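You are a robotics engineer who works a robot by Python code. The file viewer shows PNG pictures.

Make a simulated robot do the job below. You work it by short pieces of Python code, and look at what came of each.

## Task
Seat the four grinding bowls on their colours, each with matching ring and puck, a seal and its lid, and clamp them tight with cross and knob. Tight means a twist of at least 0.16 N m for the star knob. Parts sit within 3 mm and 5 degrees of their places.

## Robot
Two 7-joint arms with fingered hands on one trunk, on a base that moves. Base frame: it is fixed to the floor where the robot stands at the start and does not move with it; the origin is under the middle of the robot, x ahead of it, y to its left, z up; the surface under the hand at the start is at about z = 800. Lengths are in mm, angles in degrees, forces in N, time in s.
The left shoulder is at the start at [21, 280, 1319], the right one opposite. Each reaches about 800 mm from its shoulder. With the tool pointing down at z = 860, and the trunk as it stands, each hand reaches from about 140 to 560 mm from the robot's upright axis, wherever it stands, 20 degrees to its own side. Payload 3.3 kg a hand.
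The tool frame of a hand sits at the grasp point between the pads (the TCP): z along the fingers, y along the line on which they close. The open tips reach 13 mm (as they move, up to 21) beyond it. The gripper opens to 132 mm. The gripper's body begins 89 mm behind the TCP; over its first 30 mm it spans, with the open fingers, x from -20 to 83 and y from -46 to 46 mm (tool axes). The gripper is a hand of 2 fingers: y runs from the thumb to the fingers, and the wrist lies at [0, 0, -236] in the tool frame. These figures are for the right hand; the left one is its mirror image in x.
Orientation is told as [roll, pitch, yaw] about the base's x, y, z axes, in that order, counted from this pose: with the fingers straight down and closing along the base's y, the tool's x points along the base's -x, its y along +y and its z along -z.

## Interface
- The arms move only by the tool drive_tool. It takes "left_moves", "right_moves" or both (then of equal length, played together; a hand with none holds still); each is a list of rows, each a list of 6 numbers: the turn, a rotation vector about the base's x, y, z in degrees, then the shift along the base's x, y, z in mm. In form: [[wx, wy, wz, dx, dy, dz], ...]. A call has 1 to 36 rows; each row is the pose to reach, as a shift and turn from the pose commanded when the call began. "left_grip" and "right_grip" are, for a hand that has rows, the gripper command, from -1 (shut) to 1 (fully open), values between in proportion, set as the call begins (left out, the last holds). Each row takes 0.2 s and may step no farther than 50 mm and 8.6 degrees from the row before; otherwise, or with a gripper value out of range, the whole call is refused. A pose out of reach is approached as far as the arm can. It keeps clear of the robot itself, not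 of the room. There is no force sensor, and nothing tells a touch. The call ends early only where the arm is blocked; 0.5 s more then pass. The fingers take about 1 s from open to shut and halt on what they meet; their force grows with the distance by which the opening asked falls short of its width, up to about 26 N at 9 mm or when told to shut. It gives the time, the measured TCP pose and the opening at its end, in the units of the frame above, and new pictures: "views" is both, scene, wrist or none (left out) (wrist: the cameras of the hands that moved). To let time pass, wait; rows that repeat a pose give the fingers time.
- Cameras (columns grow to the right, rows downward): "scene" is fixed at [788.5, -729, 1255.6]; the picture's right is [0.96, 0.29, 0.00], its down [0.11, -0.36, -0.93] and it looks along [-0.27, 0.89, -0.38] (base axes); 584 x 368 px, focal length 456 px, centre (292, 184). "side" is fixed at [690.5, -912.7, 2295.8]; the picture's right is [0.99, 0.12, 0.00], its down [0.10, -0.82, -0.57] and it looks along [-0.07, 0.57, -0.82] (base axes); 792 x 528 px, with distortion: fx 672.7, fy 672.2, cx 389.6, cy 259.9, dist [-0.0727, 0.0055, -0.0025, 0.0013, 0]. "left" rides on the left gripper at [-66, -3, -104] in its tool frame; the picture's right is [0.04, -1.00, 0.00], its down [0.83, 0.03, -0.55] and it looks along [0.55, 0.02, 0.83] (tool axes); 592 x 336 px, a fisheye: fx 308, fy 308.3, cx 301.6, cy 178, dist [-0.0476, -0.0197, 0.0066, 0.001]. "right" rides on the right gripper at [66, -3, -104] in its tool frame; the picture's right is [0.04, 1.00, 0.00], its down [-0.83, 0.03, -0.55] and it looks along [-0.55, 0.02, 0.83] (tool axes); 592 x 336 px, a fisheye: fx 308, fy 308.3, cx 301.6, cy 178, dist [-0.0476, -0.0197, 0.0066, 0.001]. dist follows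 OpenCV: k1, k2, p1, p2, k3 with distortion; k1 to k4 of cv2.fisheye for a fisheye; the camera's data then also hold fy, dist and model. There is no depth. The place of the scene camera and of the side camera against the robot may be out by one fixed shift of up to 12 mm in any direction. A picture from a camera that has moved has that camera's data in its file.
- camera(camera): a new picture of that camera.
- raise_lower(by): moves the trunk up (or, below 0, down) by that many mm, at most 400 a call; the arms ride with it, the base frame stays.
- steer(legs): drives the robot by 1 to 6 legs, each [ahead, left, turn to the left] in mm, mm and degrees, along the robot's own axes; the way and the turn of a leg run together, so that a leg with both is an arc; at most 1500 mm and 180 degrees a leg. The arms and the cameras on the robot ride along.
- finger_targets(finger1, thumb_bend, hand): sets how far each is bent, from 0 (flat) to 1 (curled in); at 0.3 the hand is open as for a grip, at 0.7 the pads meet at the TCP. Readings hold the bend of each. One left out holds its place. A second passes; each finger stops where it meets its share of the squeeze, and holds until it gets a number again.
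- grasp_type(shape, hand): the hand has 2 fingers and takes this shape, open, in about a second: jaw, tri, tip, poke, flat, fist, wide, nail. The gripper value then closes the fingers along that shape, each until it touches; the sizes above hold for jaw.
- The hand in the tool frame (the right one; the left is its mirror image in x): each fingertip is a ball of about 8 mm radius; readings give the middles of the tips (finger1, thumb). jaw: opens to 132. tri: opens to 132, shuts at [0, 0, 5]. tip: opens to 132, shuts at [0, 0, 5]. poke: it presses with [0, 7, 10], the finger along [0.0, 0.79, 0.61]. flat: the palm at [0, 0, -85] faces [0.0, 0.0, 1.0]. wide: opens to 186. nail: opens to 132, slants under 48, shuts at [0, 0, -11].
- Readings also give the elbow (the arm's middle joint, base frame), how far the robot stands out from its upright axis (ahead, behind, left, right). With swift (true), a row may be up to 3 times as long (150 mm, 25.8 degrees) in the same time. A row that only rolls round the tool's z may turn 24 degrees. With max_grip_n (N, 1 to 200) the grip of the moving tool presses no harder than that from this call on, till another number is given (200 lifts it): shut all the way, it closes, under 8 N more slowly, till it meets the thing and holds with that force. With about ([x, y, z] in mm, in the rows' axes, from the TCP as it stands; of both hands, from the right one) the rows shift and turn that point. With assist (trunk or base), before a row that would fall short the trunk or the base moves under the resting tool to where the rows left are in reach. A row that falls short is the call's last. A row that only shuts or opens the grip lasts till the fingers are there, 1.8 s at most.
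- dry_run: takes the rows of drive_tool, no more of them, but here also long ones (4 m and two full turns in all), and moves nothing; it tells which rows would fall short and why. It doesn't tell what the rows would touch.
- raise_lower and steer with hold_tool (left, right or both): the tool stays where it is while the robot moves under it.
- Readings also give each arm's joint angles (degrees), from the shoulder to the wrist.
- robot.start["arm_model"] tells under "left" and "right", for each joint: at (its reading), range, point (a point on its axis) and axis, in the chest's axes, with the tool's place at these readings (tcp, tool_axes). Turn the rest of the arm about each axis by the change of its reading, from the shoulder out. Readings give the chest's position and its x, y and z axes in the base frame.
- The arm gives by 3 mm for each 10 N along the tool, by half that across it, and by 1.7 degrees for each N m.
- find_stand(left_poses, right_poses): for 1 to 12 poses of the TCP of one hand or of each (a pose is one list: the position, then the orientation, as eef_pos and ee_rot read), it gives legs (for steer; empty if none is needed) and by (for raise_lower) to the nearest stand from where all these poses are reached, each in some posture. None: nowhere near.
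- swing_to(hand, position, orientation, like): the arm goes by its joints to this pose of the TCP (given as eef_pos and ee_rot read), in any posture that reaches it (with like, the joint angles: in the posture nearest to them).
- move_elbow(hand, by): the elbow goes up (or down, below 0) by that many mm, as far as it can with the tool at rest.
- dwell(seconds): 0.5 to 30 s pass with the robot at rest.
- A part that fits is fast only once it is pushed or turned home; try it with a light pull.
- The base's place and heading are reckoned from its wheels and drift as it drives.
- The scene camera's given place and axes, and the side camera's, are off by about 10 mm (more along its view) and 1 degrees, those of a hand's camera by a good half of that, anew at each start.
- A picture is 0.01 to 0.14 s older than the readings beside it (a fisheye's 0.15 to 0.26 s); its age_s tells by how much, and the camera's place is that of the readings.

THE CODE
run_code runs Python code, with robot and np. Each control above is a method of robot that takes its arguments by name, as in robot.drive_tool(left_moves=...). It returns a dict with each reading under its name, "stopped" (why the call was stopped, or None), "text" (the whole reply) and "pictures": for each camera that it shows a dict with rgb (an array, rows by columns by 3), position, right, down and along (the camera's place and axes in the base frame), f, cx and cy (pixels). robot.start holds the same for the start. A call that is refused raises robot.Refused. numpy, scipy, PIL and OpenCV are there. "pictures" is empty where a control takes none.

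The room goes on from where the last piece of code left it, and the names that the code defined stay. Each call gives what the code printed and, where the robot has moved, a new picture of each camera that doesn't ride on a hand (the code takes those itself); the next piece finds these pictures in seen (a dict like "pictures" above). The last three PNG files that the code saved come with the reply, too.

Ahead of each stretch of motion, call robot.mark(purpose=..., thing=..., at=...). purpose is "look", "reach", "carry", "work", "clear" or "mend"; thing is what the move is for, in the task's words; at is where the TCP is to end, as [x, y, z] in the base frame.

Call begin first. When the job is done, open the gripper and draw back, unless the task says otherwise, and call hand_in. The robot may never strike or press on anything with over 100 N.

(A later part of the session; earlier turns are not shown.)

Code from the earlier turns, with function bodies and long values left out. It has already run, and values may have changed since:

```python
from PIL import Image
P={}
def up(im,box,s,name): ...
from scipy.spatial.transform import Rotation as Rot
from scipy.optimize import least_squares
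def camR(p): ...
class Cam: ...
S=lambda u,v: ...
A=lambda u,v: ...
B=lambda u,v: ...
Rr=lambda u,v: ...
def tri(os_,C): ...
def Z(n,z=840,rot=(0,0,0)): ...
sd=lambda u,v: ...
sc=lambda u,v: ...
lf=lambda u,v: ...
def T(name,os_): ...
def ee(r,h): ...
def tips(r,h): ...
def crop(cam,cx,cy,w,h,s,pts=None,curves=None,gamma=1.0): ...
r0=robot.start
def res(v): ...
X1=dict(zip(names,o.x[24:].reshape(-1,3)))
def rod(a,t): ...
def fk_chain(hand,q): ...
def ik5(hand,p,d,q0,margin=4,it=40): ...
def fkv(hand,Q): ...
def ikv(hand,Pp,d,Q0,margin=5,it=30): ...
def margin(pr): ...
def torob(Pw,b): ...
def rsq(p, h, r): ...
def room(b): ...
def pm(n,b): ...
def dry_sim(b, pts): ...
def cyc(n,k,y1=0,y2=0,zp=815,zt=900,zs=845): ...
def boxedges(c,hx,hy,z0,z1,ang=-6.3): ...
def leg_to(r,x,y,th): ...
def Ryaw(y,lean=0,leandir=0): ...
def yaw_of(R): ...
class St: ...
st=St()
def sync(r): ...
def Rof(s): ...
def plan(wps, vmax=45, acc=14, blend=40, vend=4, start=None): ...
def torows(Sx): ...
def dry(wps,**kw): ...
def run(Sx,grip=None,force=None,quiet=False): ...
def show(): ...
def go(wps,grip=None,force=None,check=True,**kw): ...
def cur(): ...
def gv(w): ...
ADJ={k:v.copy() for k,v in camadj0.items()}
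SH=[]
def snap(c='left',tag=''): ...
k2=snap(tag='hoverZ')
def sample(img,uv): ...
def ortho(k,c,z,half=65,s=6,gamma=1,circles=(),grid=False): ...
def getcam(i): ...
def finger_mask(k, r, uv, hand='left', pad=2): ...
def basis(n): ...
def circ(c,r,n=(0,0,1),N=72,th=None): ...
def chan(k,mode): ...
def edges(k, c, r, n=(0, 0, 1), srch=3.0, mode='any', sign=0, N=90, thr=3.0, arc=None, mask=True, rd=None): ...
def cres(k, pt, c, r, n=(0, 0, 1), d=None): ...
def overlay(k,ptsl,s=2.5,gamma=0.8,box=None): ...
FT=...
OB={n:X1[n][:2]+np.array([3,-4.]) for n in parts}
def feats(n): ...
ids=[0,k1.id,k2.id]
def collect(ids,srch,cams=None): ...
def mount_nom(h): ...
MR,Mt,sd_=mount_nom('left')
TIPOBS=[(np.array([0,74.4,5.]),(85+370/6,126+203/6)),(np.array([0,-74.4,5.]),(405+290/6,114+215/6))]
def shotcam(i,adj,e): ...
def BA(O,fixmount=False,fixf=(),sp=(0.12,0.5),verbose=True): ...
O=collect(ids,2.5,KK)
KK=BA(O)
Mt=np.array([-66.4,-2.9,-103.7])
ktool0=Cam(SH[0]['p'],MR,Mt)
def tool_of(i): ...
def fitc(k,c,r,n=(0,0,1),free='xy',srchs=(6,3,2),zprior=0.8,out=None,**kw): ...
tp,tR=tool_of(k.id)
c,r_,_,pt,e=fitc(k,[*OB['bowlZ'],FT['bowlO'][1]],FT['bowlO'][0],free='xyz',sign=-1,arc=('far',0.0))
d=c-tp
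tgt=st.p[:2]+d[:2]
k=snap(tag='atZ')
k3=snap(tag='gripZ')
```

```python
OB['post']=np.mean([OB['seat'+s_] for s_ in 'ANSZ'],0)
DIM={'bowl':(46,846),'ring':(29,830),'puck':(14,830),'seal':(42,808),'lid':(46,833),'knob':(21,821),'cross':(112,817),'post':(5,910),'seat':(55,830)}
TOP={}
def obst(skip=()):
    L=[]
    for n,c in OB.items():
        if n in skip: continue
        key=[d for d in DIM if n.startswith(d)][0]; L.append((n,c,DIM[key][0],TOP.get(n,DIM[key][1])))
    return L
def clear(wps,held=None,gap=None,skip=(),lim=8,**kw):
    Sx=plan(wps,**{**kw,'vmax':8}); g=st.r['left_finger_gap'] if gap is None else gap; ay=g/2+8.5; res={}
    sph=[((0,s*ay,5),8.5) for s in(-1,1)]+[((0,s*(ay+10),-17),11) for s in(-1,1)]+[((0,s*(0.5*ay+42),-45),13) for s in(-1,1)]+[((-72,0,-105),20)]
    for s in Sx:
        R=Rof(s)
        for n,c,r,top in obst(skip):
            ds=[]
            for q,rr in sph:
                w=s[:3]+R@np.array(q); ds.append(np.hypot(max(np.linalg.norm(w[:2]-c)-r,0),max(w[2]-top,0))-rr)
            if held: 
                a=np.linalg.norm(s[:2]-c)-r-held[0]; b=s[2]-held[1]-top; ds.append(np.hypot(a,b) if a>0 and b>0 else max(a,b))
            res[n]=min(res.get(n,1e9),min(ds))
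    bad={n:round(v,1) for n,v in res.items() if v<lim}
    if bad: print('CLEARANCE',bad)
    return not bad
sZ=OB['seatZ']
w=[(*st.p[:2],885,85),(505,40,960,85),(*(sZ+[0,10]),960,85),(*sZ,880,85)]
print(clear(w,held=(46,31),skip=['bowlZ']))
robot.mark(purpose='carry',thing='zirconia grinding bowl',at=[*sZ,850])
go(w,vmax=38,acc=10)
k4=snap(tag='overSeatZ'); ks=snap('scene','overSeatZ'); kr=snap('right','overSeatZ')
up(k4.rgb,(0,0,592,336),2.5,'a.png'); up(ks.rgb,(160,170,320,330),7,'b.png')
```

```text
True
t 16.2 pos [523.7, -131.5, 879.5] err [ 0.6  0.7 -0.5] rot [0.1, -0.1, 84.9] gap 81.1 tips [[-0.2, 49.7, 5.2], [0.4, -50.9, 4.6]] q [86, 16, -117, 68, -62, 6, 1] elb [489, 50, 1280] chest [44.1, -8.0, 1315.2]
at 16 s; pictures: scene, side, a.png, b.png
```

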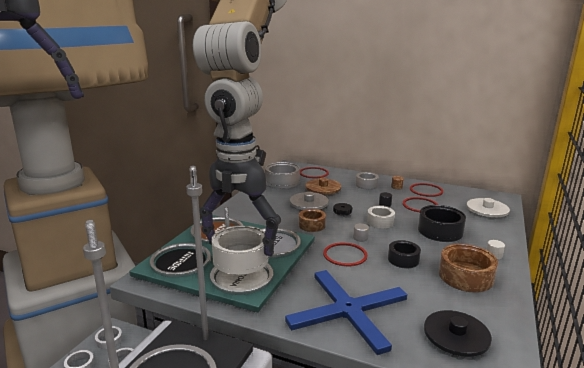

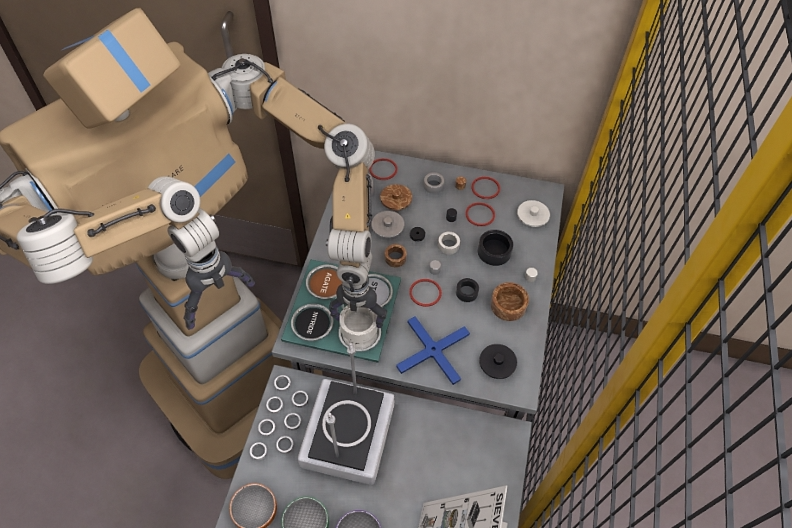

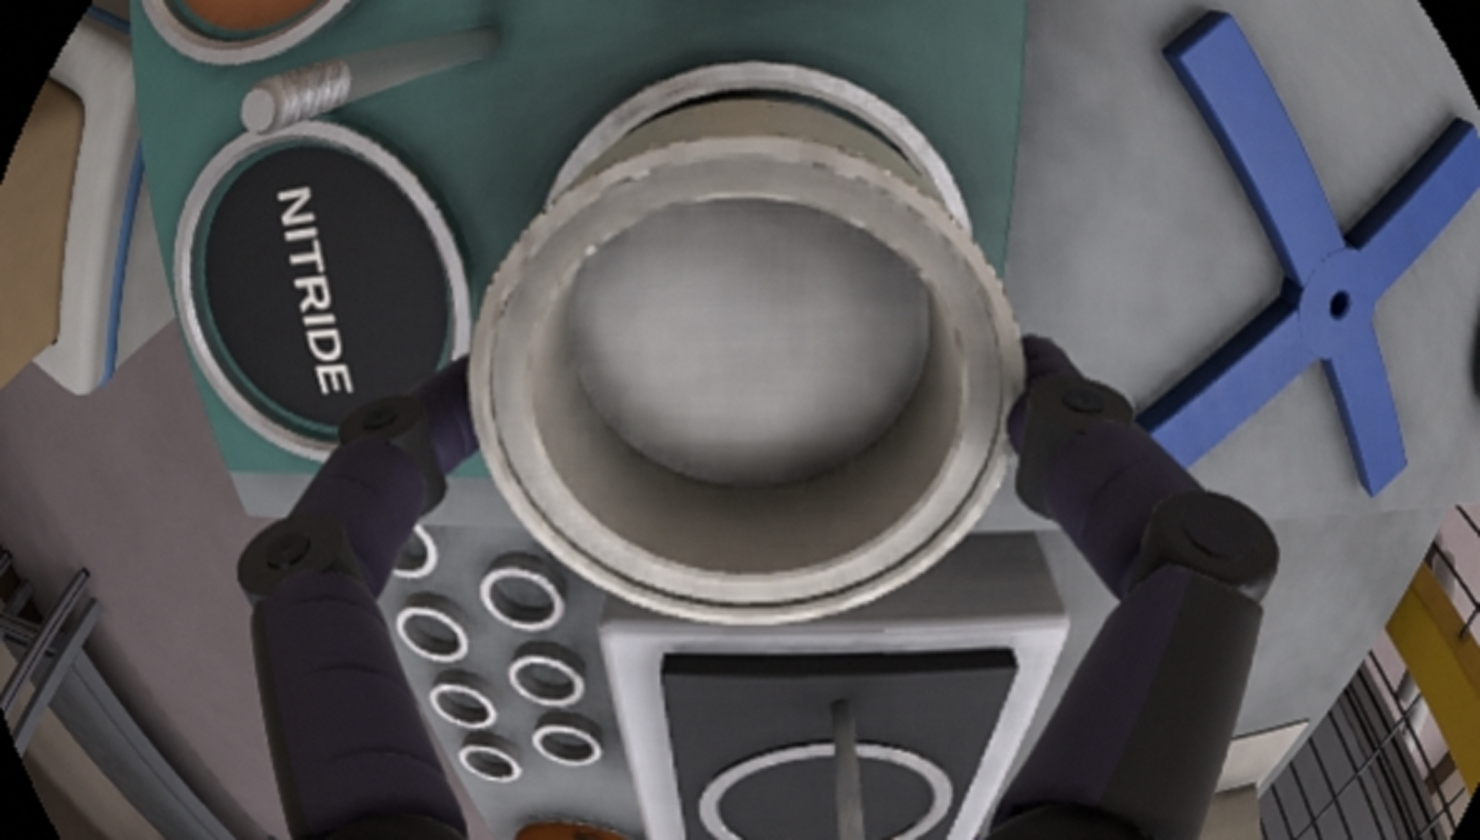

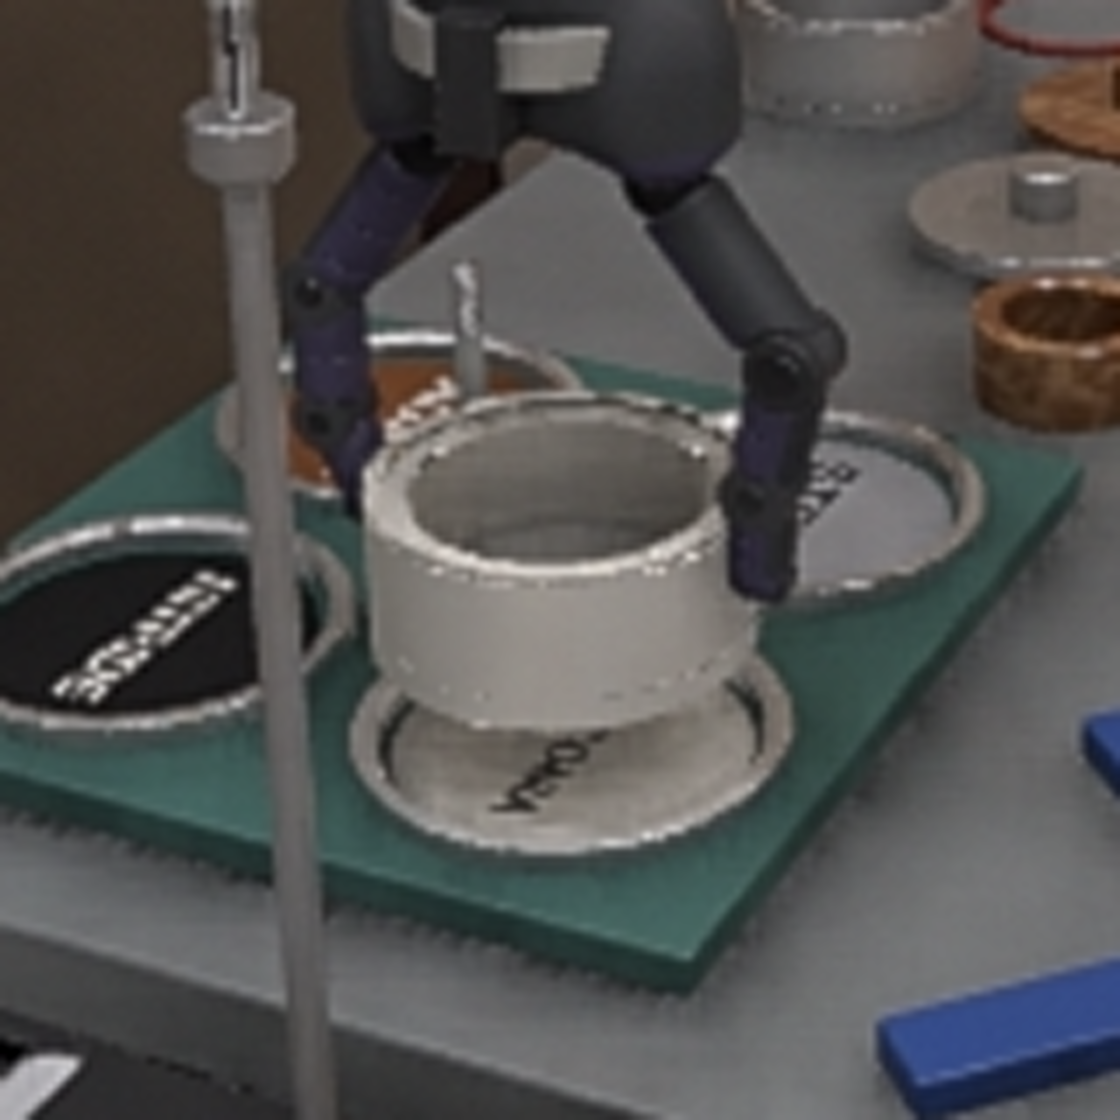

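```python
FT['seatO']=[53.,826.]
_f0=feats
def feats(n):
    L=_f0(n)
    if n[:4]=='seat': L=L+[('seatO',dict(sign=-1,thr=6))]
    return L
def occl(k,pt,cyls):
    # cyls: (centre xy, r, z0, z1); True where the ray passes through the cylinder
    d=k.ray(pt); bad=np.zeros(len(pt),bool)
    for c,r,z0,z1 in cyls:
        for z in np.linspace(z0,z1,12):
            s=(z-k.t[2])/d[:,2]; bad|=(s>0)&(np.linalg.norm((k.t+d*s[:,None])[:,:2]-c,axis=1)<r)
    return bad
OCC={}   # shot id -> extra occluders ; GONE[n] = first shot id from which object n is no longer on the table
GONE={'bowlZ':k3.id}
def collect(ids,srch,cams=None):
    O=[]
    for i in ids:
        k=getcam(i) if cams is None or i not in cams else cams[i]
        for n in OB:
            if i>=GONE.get(n,1e9): continue
            for f,kw in feats(n):
                c=np.r_[OB[n],FT[f][1]]
                if (c-k.t)@k.R[:,2]<20 or (k.t[2]-c[2])/np.linalg.norm(k.t-c)<0.42: continue
                pt=edges(k,c,FT[f][0],srch=srch,**kw)
                cy=OCC.get(i,[])+[(OB[m],r+2,max(FT[f][1]+1,802),top) for m,_,r,top in obst([n]) if top>FT[f][1]+3 and i<GONE.get(m,1e9) and m[:4]!='seat' and m!='cross']
                if len(pt): pt=pt[~occl(k,pt,cy)]
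                if len(pt)>12: O.append((i,n,f,pt))
    return O
tp,tR=tool_of(k4.id); OCC[k4.id]=[(tp[:2],49,tp[2]-33,tp[2]+14)]
print([(i,s['c'],s['tag']) for i,s in enumerate(SH)])
ids=[0,4,5,8,k4.id]
O=collect(ids,4); KK=BA(O,verbose=False); O=collect(ids,2.5,KK); KK=BA(O)
Image.fromarray(np.vstack([overlay(getcam(i),[(o_[3],(0,255,0)) for o_ in O if o_[0]==i],2) for i in (4,k4.id)])).save('a.png')
out=[]
for i in (8,9,k4.id):
    k=KK.get(i,getcam(i)); tp,tR=tool_of(i)
    print(fitc(k,tp+[0,0,12],FT['bowlO'][0],free='xyzn',zprior=3,sign=-1,arc=('far',0.05),out=out)[0::2],tp)
```

```text
[(0, 'left', 'A0'), (1, 'right', 'A0'), (2, 'scene', 'A0'), (3, 'side', 'A0'), (4, 'left', 'toZ1'), (5, 'left', 'hoverZ'), (6, 'scene', 'hoverZ'), (7, 'side', 'hoverZ'), (8, 'left', 'atZ'), (9, 'left', 'gripZ'), (10, 'left', 'overSeatZ'), (11, 'scene', 'overSeatZ'), (12, 'right', 'overSeatZ')]
mount [-0.08 -0.49 -0.2   3.59  6.1  -7.45] +- [0.07 0.09 0.11 0.44 0.48 0.76]
shot 0 A0 [ 0.01 -0.06 -0.05 -0.34  0.23  0.02] rms [0.05 0.08 0.29 0.27 0.12 0.24 0.24 0.1  0.39 0.11 0.6  0.24 0.19 0.07]
shot 4 toZ1 [-0.12  0.19  0.09  0.74 -0.35  0.69] rms [0.19 0.13 0.16 0.49 0.29 0.45 0.28 0.45 0.18]
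shot 5 hoverZ [-0.06  0.05  0.02 -0.33 -0.32 -0.53] rms [0.06 0.25 0.42 0.28 0.07 0.12 0.24 0.2 ]
shot 8 atZ [ 0.15 -0.01 -0.01  0.01  0.07  0.34] rms [0.24 0.35 0.3  0.08 0.13 0.22]
shot 10 overSeatZ [ 0.09 -0.06 -0.06 -0.08  0.38 -0.49] rms [0.19 0.21 0.19 0.18 0.16]
bowlZ [424.21 143.03] [0.41 0.42]; knob [640.96 190.92] [2.11 2.76]; lidS [556.86 219.6 ] [0.65 0.58]; ringA [589.   111.86] [0.53 0.52]; ringZ [729.41 169.69] [0.85 0.81]; seal1 [677.89  11.74] [4.12 3.36]; seal4 [520.68 429.76] [1.07 3.99]; seatA [417.69   5.64] [0.37 0.37]; seatN [ 401.92 -117.14] [0.48 0.43]; seatS [540.33 -10.27] [0.43 0.44]; seatZ [ 524.57 -133.14] [0.53 0.5 ]; 
bowlO [ 45.7  843.96] [0.12 0.83]; disc [ 43.57 817.14] [0.08 0.82]; knob [ 20.49 820.88] [0.36 3.9 ]; lidS [ 45.75 813.94] [0.21 0.91]; ringI [ 20.94 828.41] [0.07 0.83]; ringO [ 28.56 828.86] [0.13 0.84]; seal [ 38.59 805.29] [0.65 3.13]; seatO [ 52.81 823.77] [0.08 0.81]; 
(array([424.21567693, 143.16906449, 843.66729955]), array([0.0011654 , 0.01096334, 1.        ]), 0.18358306387231474) [422.06930198 142.61795973 833.60835049]
(array([423.81515643, 142.62639033, 843.85676421]), array([-0.00349882,  0.00729671,  1.        ]), 0.28282618575439655) [422.03441301 142.63187216 833.55769094]
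(array([ 523.79132454, -131.42388178,  888.96162213]), array([-0.00518061,  0.00163143,  1.        ]), 0.1710100403836232) [ 522.67775253 -131.92696594  879.60600259]
at 16 s; pictures: a.png
```

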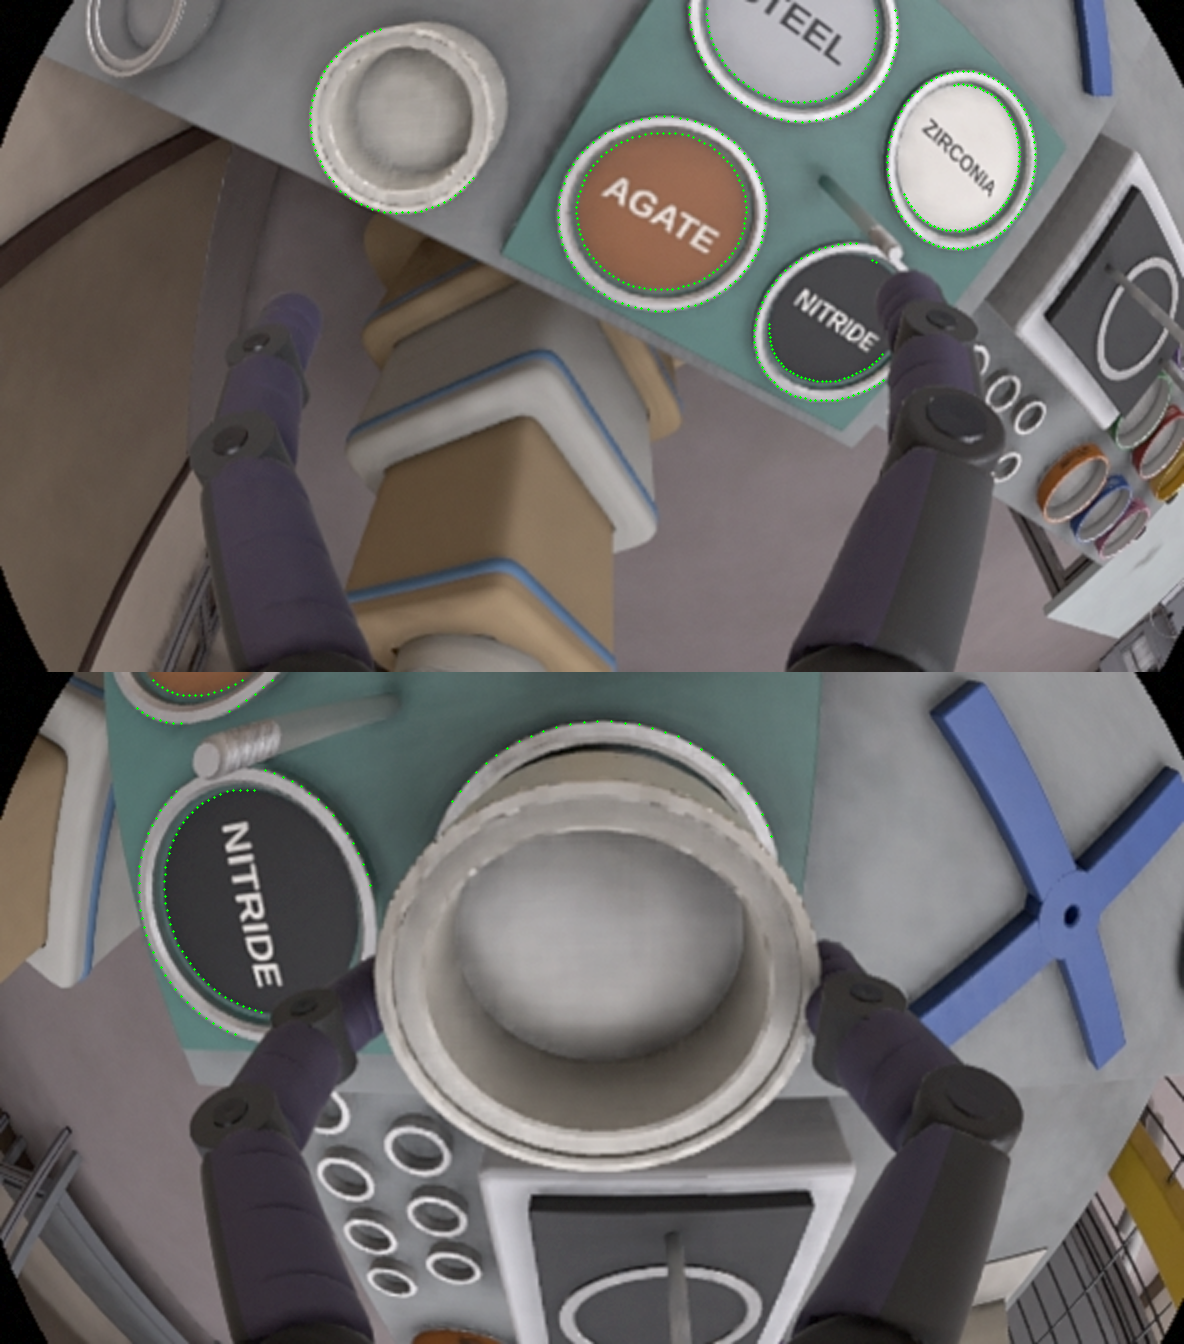

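```python
t=st.p[:2]+np.array([0.8,-1.7])
go([(*t,868,85),(*t,850,85)],vmax=10,acc=5,vend=2)
k5=snap(tag='seatedZ'); tp,tR=tool_of(k5.id); out=[]
print(fitc(k5,tp+[0,0,10],FT['bowlO'][0],free='xyzn',zprior=3,sign=-1,arc=('far',0.05),out=out)[0::2],tp)
print(fitc(k5,[*OB['seatZ'],FT['seatO'][1]],FT['seatO'][0],free='xy',sign=-1,arc=('near',0.1),out=out)[0::4])
Image.fromarray(overlay(k5,out)).save('a.png'); ks=snap('scene'); up(ks.rgb,(160,190,320,330),7,'b.png')
```

```text
t 17.5 pos [523.6, -134.8, 851.8] err [-0.3 -0.9  1.8] rot [0.1, -0.1, 85.0] gap 80.9 tips [[-0.2, 49.7, 5.2], [-0.7, -52.1, 4.2]] q [82, 14, -119, 62, -59, 6, -2] elb [483, 41, 1262] chest [44.1, -7.8, 1315.3]
(array([ 524.58781888, -133.24890274,  861.96008813]), array([0.00265458, 0.01865553, 1.        ]), 0.15137361130484464) [ 523.16870732 -133.7398653   852.13215401]
few points
(array([ 524.56771573, -133.14209328,  823.76962784]), 9)
at 18 s; pictures: scene, side, a.png, b.png
```

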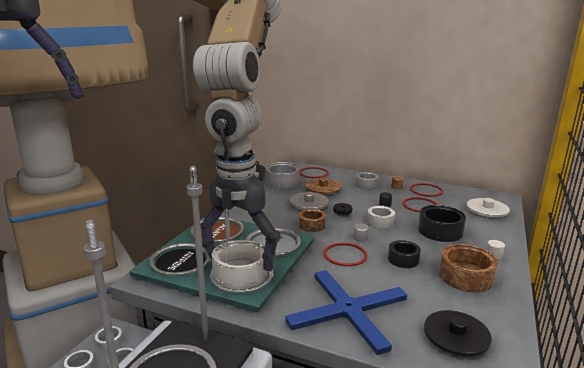

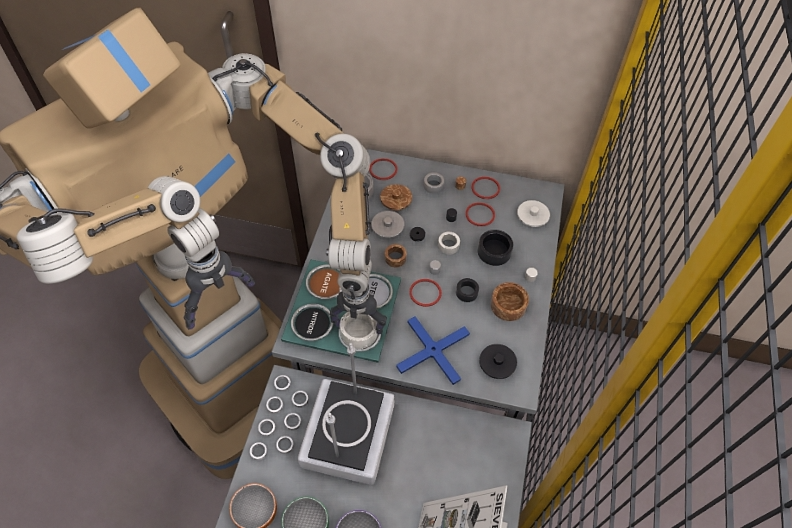

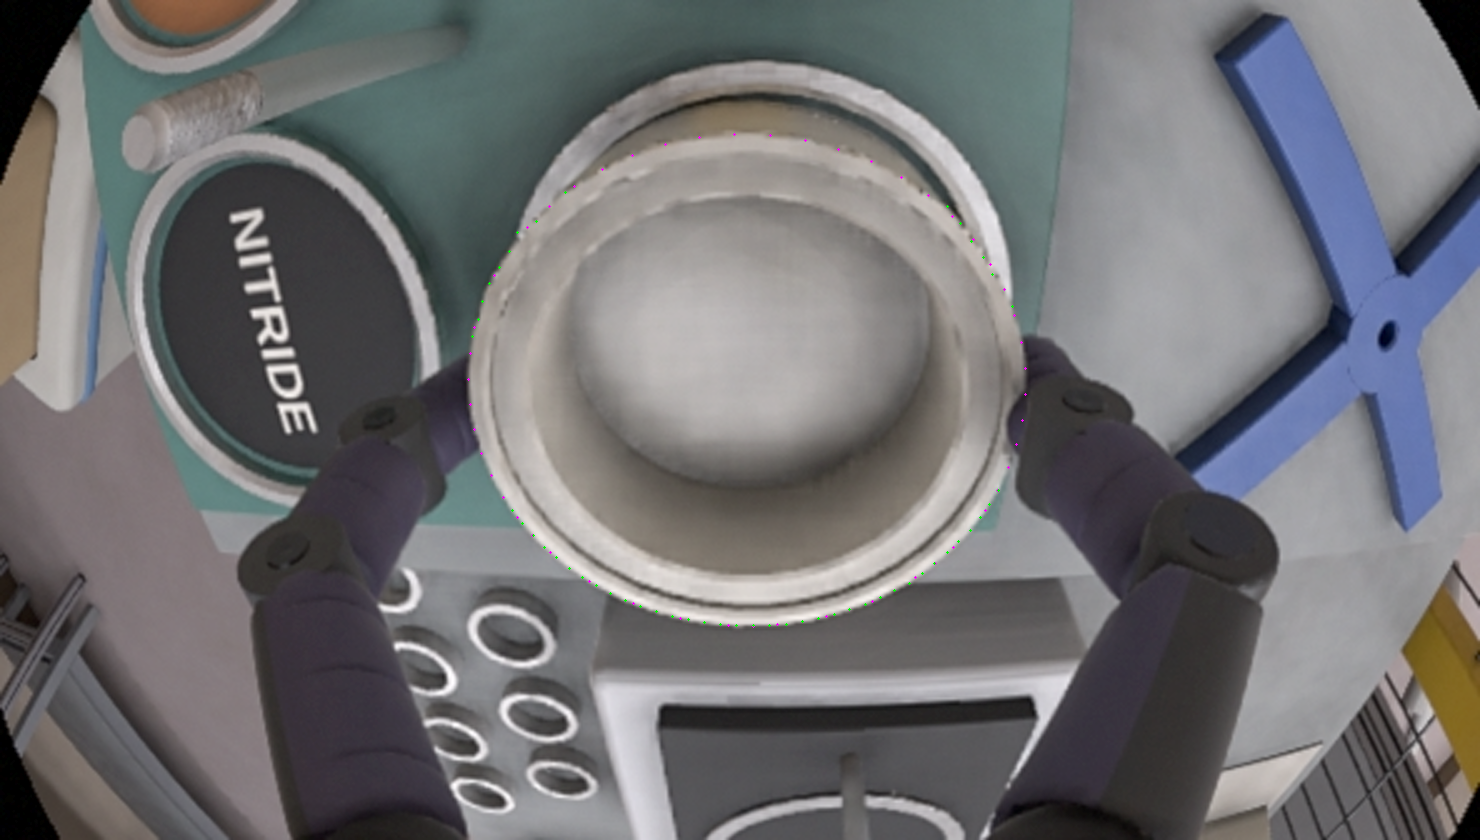

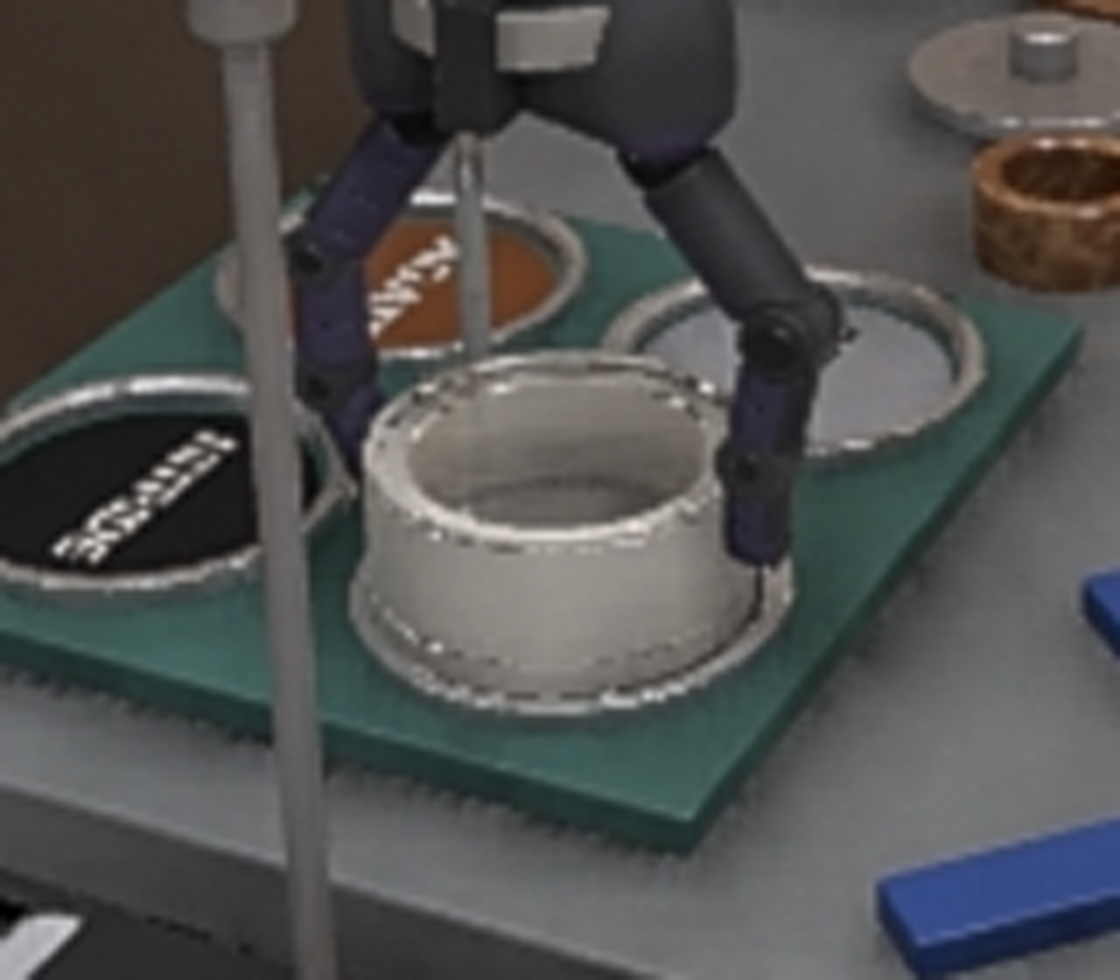

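```python
def fitc(k,c,r,n=(0,0,1),free='xy',srchs=(6,3,2),zprior=0.8,out=None,occ=(),**kw):
    c=np.array(c,float); n=np.array(n,float); c0=c.copy(); r0_=r
    for s in srchs:
        pt=edges(k,c,r,n,srch=s,**kw)
        if len(pt) and len(occ): pt=pt[~occl(k,pt,occ)]
        if len(pt)<8: print('few points'); return c,r,n,pt,9
        d=k.ray(pt)
        def un(x): return (np.r_[x[:2],x[2] if 'z' in free else c0[2]],x[3] if 'r' in free else r0_,np.r_[x[4:6],1] if 'n' in free else n)
        def f(x):
            return np.r_[cres(k,pt,*un(x),d=d)/0.3,(x[2]-c0[2])/zprior*2,(x[3]-r0_)/5,(x[4:6]-n[:2]/n[2])/0.5]
        o=least_squares(f,np.r_[c,r,n[:2]/n[2]],loss='cauchy'); c,r,n=un(o.x)
    e=cres(k,pt,c,r,n,d=d)
    if out is not None: out.append((k.proj(circ(c,r,n,N=60)),(255,0,255))); out.append((pt,(0,255,0)))
    return c,r,n,pt,float(np.median(np.abs(e))*1.48)
OCC[k5.id]=[(tp[:2]+[1,0],48,826,862)]
ids=[0,4,5,8,k4.id,k5.id]
O=collect(ids,3,KK); KK=BA(O)
k=KK[k5.id]; out=[]
print(fitc(k,tp+[0,0,10],FT['bowlO'][0],free='xyzn',zprior=3,sign=-1,arc=('far',0.05),out=out)[0::2])
print(fitc(k,tp+[0,0,10],FT['bowlO'][0],free='xyz',zprior=3,sign=-1,arc=('far',0.05),out=out)[0::2])
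print(fitc(k,[*OB['seatZ'],FT['seatO'][1]],FT['seatO'][0],free='xy',sign=-1,occ=OCC[k5.id],out=out)[0::4])
```

```text
mount [-0.04 -0.42 -0.35  3.35  6.09 -7.86] +- [0.07 0.08 0.09 0.4  0.47 0.74]
shot 0 A0 [ 0.03 -0.04 -0.05 -0.27  0.17  0.  ] rms [0.06 0.08 0.21 0.3  0.11 0.23 0.24 0.1  0.41 0.11 0.6  0.28 0.18 0.07]
shot 4 toZ1 [-0.13  0.2   0.09  0.74 -0.4   0.6 ] rms [0.19 0.13 0.15 0.46 0.29 0.44 0.27 0.45 0.15]
shot 5 hoverZ [-0.07  0.04  0.03 -0.33 -0.27 -0.69] rms [0.06 0.24 0.39 0.25 0.07 0.13 0.24 0.22]
shot 8 atZ [ 0.15 -0.02 -0.01  0.04  0.15  0.08] rms [0.23 0.34 0.3  0.08 0.14 0.21]
shot 10 overSeatZ [ 0.06 -0.12 -0.06  0.82  0.26 -0.78] rms [0.2  0.23 0.19 0.17 0.18]
shot 13 seatedZ [ 0.1   0.08  0.01 -1.    0.08  0.81] rms [0.13 0.2  0.18]
bowlZ [424.16 143.3 ] [0.4  0.41]; knob [640.94 191.68] [2.09 2.75]; lidS [556.83 220.4 ] [0.6  0.53]; ringA [589.37 112.62] [0.49 0.46]; ringZ [729.77 170.87] [0.78 0.69]; seal1 [678.39  12.87] [4.12 3.33]; seal4 [519.97 430.48] [0.98 3.98]; seatA [418.03   5.69] [0.35 0.35]; seatN [ 402.61 -117.31] [0.42 0.4 ]; seatS [540.9  -9.9] [0.38 0.39]; seatZ [ 525.46 -133.01] [0.44 0.43]; 
bowlO [ 45.81 843.71] [0.11 0.83]; disc [ 43.66 816.75] [0.07 0.81]; knob [ 20.51 820.92] [0.36 3.9 ]; lidS [ 45.77 813.73] [0.21 0.91]; ringI [ 20.97 828.14] [0.07 0.82]; ringO [ 28.64 828.59] [0.13 0.83]; seal [ 38.59 805.18] [0.65 3.13]; seatO [ 52.88 823.47] [0.07 0.81]; 
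(array([ 523.21371918, -133.25967248,  862.67900256]), array([-0.00366303,  0.01370148,  1.        ]), 0.20747003878535333)
(array([ 523.36675481, -133.4456535 ,  863.0192987 ]), array([0., 0., 1.]), 0.2997315992716808)
(array([ 525.57260207, -133.08106763,  823.46719649]), 0.31185994603591244)
at 18 s; pictures: none, as the robot has not moved
```

```python
t=st.p[:2]+np.array([2.0,0.4])
run([[*t,850,85,0,0],[*t,848.5,85,0,0]])
k6=snap(tag='seatedZ2'); tp,tR=tool_of(k6.id)
OCC[k6.id]=[(tp[:2]+[1,0],48,826,862)]
ids=[0,4,5,8,k4.id,k5.id,k6.id]
O=collect(ids,3,KK); KK=BA(O)
k=KK[k6.id]; out=[]
print(fitc(k,tp+[0,0,10],FT['bowlO'][0],free='xyzn',zprior=3,sign=-1,arc=('far',0.05),out=out)[0::2],tp)
print(fitc(k,[*OB['seatZ'],FT['seatO'][1]],FT['seatO'][0],free='xy',sign=-1,occ=OCC[k6.id],out=out)[0::4])
Image.fromarray(overlay(k,out)).save('a.png')
```

```text
t 18.2 pos [524.7, -134.1, 849.6] err [-1.2 -0.6  1.1] rot [0.2, -0.1, 84.9] gap 81.0 tips [[-0.2, 49.7, 5.2], [-0.6, -51.6, 5.0]] q [82, 13, -119, 61, -59, 7, -2] elb [481, 42, 1257] chest [44.1, -8.2, 1315.2]
mount [-0.01 -0.43 -0.33  3.42  6.18 -7.74] +- [0.06 0.07 0.09 0.38 0.47 0.73]
shot 0 A0 [ 0.04 -0.02 -0.07 -0.3   0.18 -0.09] rms [0.05 0.09 0.25 0.29 0.11 0.23 0.25 0.08 0.38 0.1  0.6  0.28 0.16 0.06]
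shot 4 toZ1 [-0.12  0.2   0.08  0.73 -0.38  0.47] rms [0.18 0.15 0.15 0.48 0.27 0.45 0.24 0.47 0.16]
shot 5 hoverZ [-0.07  0.05  0.02 -0.36 -0.19 -0.83] rms [0.06 0.2  0.4  0.26 0.06 0.13 0.25 0.23]
shot 8 atZ [ 0.16 -0.02 -0.02  0.01  0.23 -0.06] rms [0.23 0.35 0.3  0.05 0.14 0.19]
shot 10 overSeatZ [ 0.06 -0.12 -0.1   0.64  0.2  -0.93] rms [0.24 0.21 0.19 0.18 0.17]
shot 13 seatedZ [ 0.1   0.03  0.   -1.32  0.08  0.8 ] rms [0.08 0.27 0.32]
shot 15 seatedZ2 [-0.    0.03  0.09  0.6  -0.11  0.68] rms [0.16 0.21 0.25]
bowlZ [424.17 143.29] [0.39 0.41]; knob [640.92 191.36] [2.09 2.74]; lidS [556.95 220.3 ] [0.58 0.51]; ringA [589.4  112.49] [0.47 0.43]; ringZ [729.86 170.65] [0.75 0.64]; seal1 [678.34  12.7 ] [4.08 3.29]; seal4 [520.22 430.38] [0.94 3.95]; seatA [417.95   5.67] [0.34 0.35]; seatN [ 402.43 -117.31] [0.39 0.39]; seatS [540.82 -10.01] [0.36 0.37]; seatZ [ 525.33 -133.16] [0.4 0.4]; 
bowlO [ 45.81 843.49] [0.11 0.82]; disc [ 43.65 816.43] [0.06 0.8 ]; knob [ 20.49 820.9 ] [0.36 3.9 ]; lidS [ 45.77 813.48] [0.21 0.9 ]; ringI [ 20.98 827.89] [0.07 0.82]; ringO [ 28.65 828.33] [0.12 0.83]; seal [ 38.59 804.91] [0.64 3.1 ]; seatO [ 52.88 823.17] [0.07 0.8 ]; 
(array([ 525.1988292 , -133.77933106,  859.77311214]), array([-0.00609818, -0.0027349 ,  1.        ]), 0.21299725266416106) [ 523.45597458 -133.9550667   849.43402278]
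(array([ 525.33416814, -133.15835493,  823.17005087]), 0.23657375097400418)
at 18 s; pictures: scene, side, a.png
```

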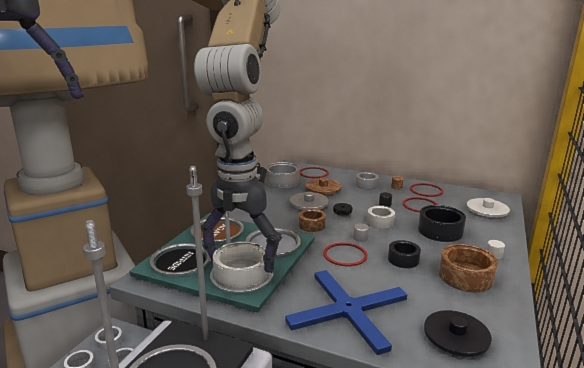

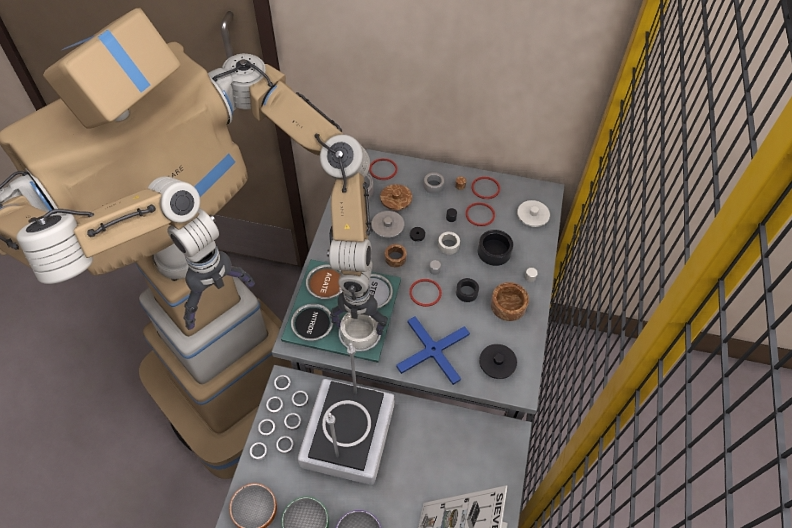

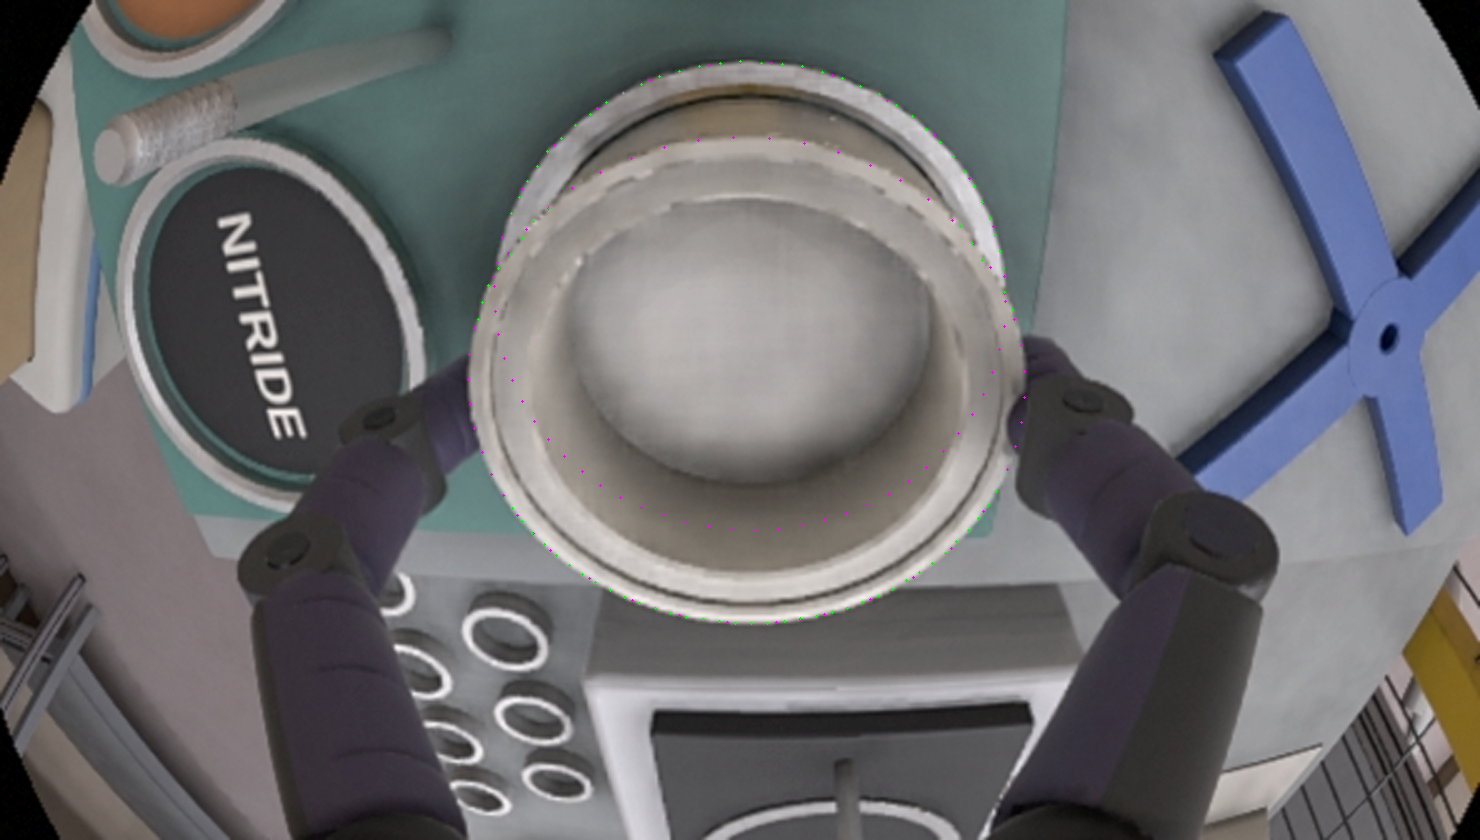

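```python
def chestT(r): return np.array(r['chest position']),np.array(r['chest axes'])
cp,cR=chestT(st.r)
q=np.array(st.r['left_joint angles']); x,R,pts,axs=fk_chain('left',q)
print(cp+cR@x,cp+cR.T@x,st.r['left_eef_pos'],cp+cR@pts[3],st.r['left_elbow'])
def swivel(pw,cp,cR,n=60):
    rng=np.random.default_rng(0); Q0=np.c_[rng.uniform(-40,150,n),rng.uniform(-10,130,n),rng.uniform(-140,20,n),rng.uniform(30,140,n),rng.uniform(-80,10,n),rng.uniform(-100,40,n),np.zeros(n)]
    Q,e,dd=ikv('left',np.tile(cR.T@(np.array(pw)-cp),(n,1)),cR.T@np.array([0,0,-1.]),Q0,margin=1,it=40)
    Q=Q[e<1]; x,R,pts,axs=fkv('left',Q); E=cp+pts[:,3]@cR.T; o=np.argsort(Q[:,5]); 
    for i in o[::max(1,len(o)//12)]: print(Q[i].round().astype(int),'elbow',E[i].round(),'wall',round(585-0.11*E[i,0]-E[i,1]))
for z in (833,880): print(z); swivel([453,333,z],cp,cR)
```

```text
[240.41820248 450.88368183 860.46019361] [ 520.62559996 -133.29562158  853.3076728 ] [524.7, -134.1, 849.6] [  58.38099256  431.71833987 1262.75826446] [480.6, 42.5, 1257.4]
833
880
at 18 s; pictures: none, as the robot has not moved
```

```python
def chestT(r): return np.array(r['chest position']),np.array(r['chest axes']).T
cp,cR=chestT(st.r)
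for z in (833,880): print(z); swivel([453,333,z],cp,cR)
print('bowlZ'); swivel([424,143,833],cp,cR)
print('here'); swivel([524,-133,850],cp,cR)
```

```text
833
[  22   -3  111  109  -66 -111    0] elbow [ 323.  137. 1041.] wall 413
[-49  47  37 108 -78 -31   0] elbow [ 291.  445. 1179.] wall 108
[ 129  132 -144  108  -76  -30    0] elbow [ 295.  448. 1185.] wall 105
[ 124  127 -146  109  -70  -27    0] elbow [ 307.  454. 1205.] wall 97
[  95  106 -146  112  -41  -18    0] elbow [ 378.  448. 1287.] wall 96
[  89  104 -143  112  -38  -17    0] elbow [ 387.  443. 1294.] wall 99
[  72  100 -132  112  -32  -16    0] elbow [ 405.  433. 1307.] wall 108
[  57   98 -120  113  -28  -16    0] elbow [ 414.  426. 1313.] wall 113
[  47   97 -112  113  -26  -15    0] elbow [ 419.  422. 1316.] wall 116
[  38   97 -104  113  -25  -15    0] elbow [ 423.  419. 1319.] wall 119
[ 27  97 -94 113 -23 -15   0] elbow [ 428.  415. 1321.] wall 122
[  7  97 -77 113 -20 -15   0] elbow [ 435.  409. 1325.] wall 128
[-30 100 -46 113 -13 -14   0] elbow [ 455.  389. 1332.] wall 146
[-53 106 -33 113  -3 -14   0] elbow [ 477.  362. 1337.] wall 171
880
[-59  52  47 117 -83 -24   0] elbow [ 302.  459. 1216.] wall 92
[-61  54  46 117 -80 -24   0] elbow [ 305.  461. 1223.] wall 90
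[ 113  123 -134  118  -74  -22    0] elbow [ 314.  465. 1243.] wall 85
[  99  116 -131  119  -62  -19    0] elbow [ 337.  465. 1282.] wall 82
[  87  112 -127  119  -54  -17    0] elbow [ 354.  461. 1304.] wall 85
[  59  107 -111  120  -40  -15    0] elbow [ 385.  445. 1338.] wall 98
[  54  106 -107  120  -38  -14    0] elbow [ 390.  441. 1343.] wall 101
[ 36 105 -95 121 -32 -14   0] elbow [ 405.  430. 1355.] wall 111
[ 22 105 -85 121 -27 -13   0] elbow [ 417.  420. 1364.] wall 120
[ 11 106 -77 121 -23 -13   0] elbow [ 426.  411. 1369.] wall 127
[  0 107 -70 121 -19 -13   0] elbow [ 435.  402. 1374.] wall 136
[-32 113 -52 121  -3 -12   0] elbow [ 470.  358. 1385.] wall 175
bowlZ
[ -15   31  -25  121   83 -110    0] elbow [ 301.  325. 1063.] wall 227
[ -15   31  -24  121   82 -110    0] elbow [ 299.  325. 1062.] wall 227
[  -8  -22   47  124  -35 -105    0] elbow [ 165.  139. 1038.] wall 428
[ 10  60 -39 121 -83 -39   0] elbow [ 436.  343. 1161.] wall 194
[ 11  60 -40 121 -83 -39   0] elbow [ 437.  343. 1162.] wall 194
[ 13  62 -44 121 -80 -38   0] elbow [ 442.  342. 1168.] wall 194
[ 26  66 -62 122 -72 -36   0] elbow [ 462.  336. 1192.] wall 199
[ 32  67 -70 122 -69 -36   0] elbow [ 469.  332. 1201.] wall 202
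[ 43  67 -84 122 -64 -35   0] elbow [ 480.  324. 1216.] wall 208
[ 53  67 -97 123 -59 -34   0] elbow [ 490.  315. 1229.] wall 216
[  60   67 -107  123  -56  -33    0] elbow [ 496.  308. 1238.] wall 222
[  69   65 -118  123  -51  -32    0] elbow [ 504.  297. 1250.] wall 233
[  73   64 -125  123  -48  -32    0] elbow [ 508.  290. 1256.] wall 239
[  80   61 -134  123  -44  -31    0] elbow [ 515.  276. 1267.] wall 252
[  87   56 -146  124  -37  -30    0] elbow [ 523.  255. 1282.] wall 273
here
[ 28  -4  -6  71  -3 -99   0] elbow [ 346.   70. 1072.] wall 477
[ 29  -4  -3  70 -13 -99   0] elbow [ 347.   69. 1073.] wall 477
[ 31  -4   4  66 -41 -99   0] elbow [ 358.   64. 1081.] wall 482
[ 35  -6 -19  58  61 -97   0] elbow [ 353.   39. 1094.] wall 507
[ 39  -1   5  53 -70 -94   0] elbow [ 390.   57. 1104.] wall 485
[ 39  -9 -16  51  73 -93   0] elbow [ 353.   19. 1109.] wall 527
[ 39 -10 -15  50  75 -92   0] elbow [ 352.   16. 1111.] wall 530
[ 62  14 -65  46 -81 -31   0] elbow [ 464.   55. 1188.] wall 479
[ 69  15 -86  50 -75 -15   0] elbow [ 474.   51. 1212.] wall 481
[ 70  15 -91  51 -73 -11   0] elbow [ 475.   50. 1217.] wall 483
[ 74  15 -99  54 -70  -5   0] elbow [ 478.   47. 1228.] wall 485
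[  79   14 -113   58  -62    4    0] elbow [ 480.   41. 1248.] wall 492
[  80   14 -116   59  -61    5    0] elbow [ 480.   39. 1251.] wall 493
[  82   13 -121   60  -57    8    0] elbow [ 480.   36. 1259.] wall 497
[  84   12 -127   62  -53   11    0] elbow [ 479.   32. 1267.] wall 500
[  87   10 -136   64  -46   15    0] elbow [ 476.   24. 1280.] wall 509
at 18 s; pictures: none, as the robot has not moved
```

```python
PLACED={}
def placed(n,c,top): 
    OB[n+'_p']=np.array(c[:2],float); TOP[n+'_p']=top
DIM={**DIM}
robot.mark(purpose='clear',thing='zirconia grinding bowl',at=[*st.p[:2],905])
run([cur()],grip=gv(116))
del OB['bowlZ']; placed('bowlZ',[525.2,-133.6],860); 
OB['bowlS']=X1['bowlS'][:2]+[5,-2]; bs=OB['bowlS']
w=[(*st.p[:2],915,85),(548,-50,950,80),(535,230,940,65),(*(bs+[12,-10]),895,60),(*bs,875,60)]
print(clear(w,gap=116))
robot.mark(purpose='reach',thing='steel grinding bowl',at=[*bs,833])
go(w)
k7=snap(tag='hoverS'); snap('scene','hoverS'); snap('side','hoverS'); print(st.r['stands out'])
up(k7.rgb,(0,0,592,336),2.5,'a.png')
```

```text
t 19.6 pos [525.1, -134.0, 849.8] err [-0.8 -0.5  1.3] rot [0.1, -0.1, 84.9] gap 117.2 tips [[-0.2, 65.8, 6.1], [-0.4, -67.4, 4.8]] q [82, 13, -119, 61, -59, 7, -2] elb [478, 37, 1256] chest [44.6, -7.1, 1313.9]
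True
t 24.1 pos [455.5, 335.1, 877.1] err [0.8 0.5 2.1] rot [0.3, 0.1, 60.1] gap 117.3 tips [[-0.2, 65.8, 6.1], [-0.4, -67.4, 4.8]] q [90, 112, -130, 118, -54, -18, -78] elb [354, 462, 1305] chest [43.1, -3.4, 1320.8]
[384.0, 306.0, 623.0, 330.0]
at 24 s; pictures: scene, side, a.png
```

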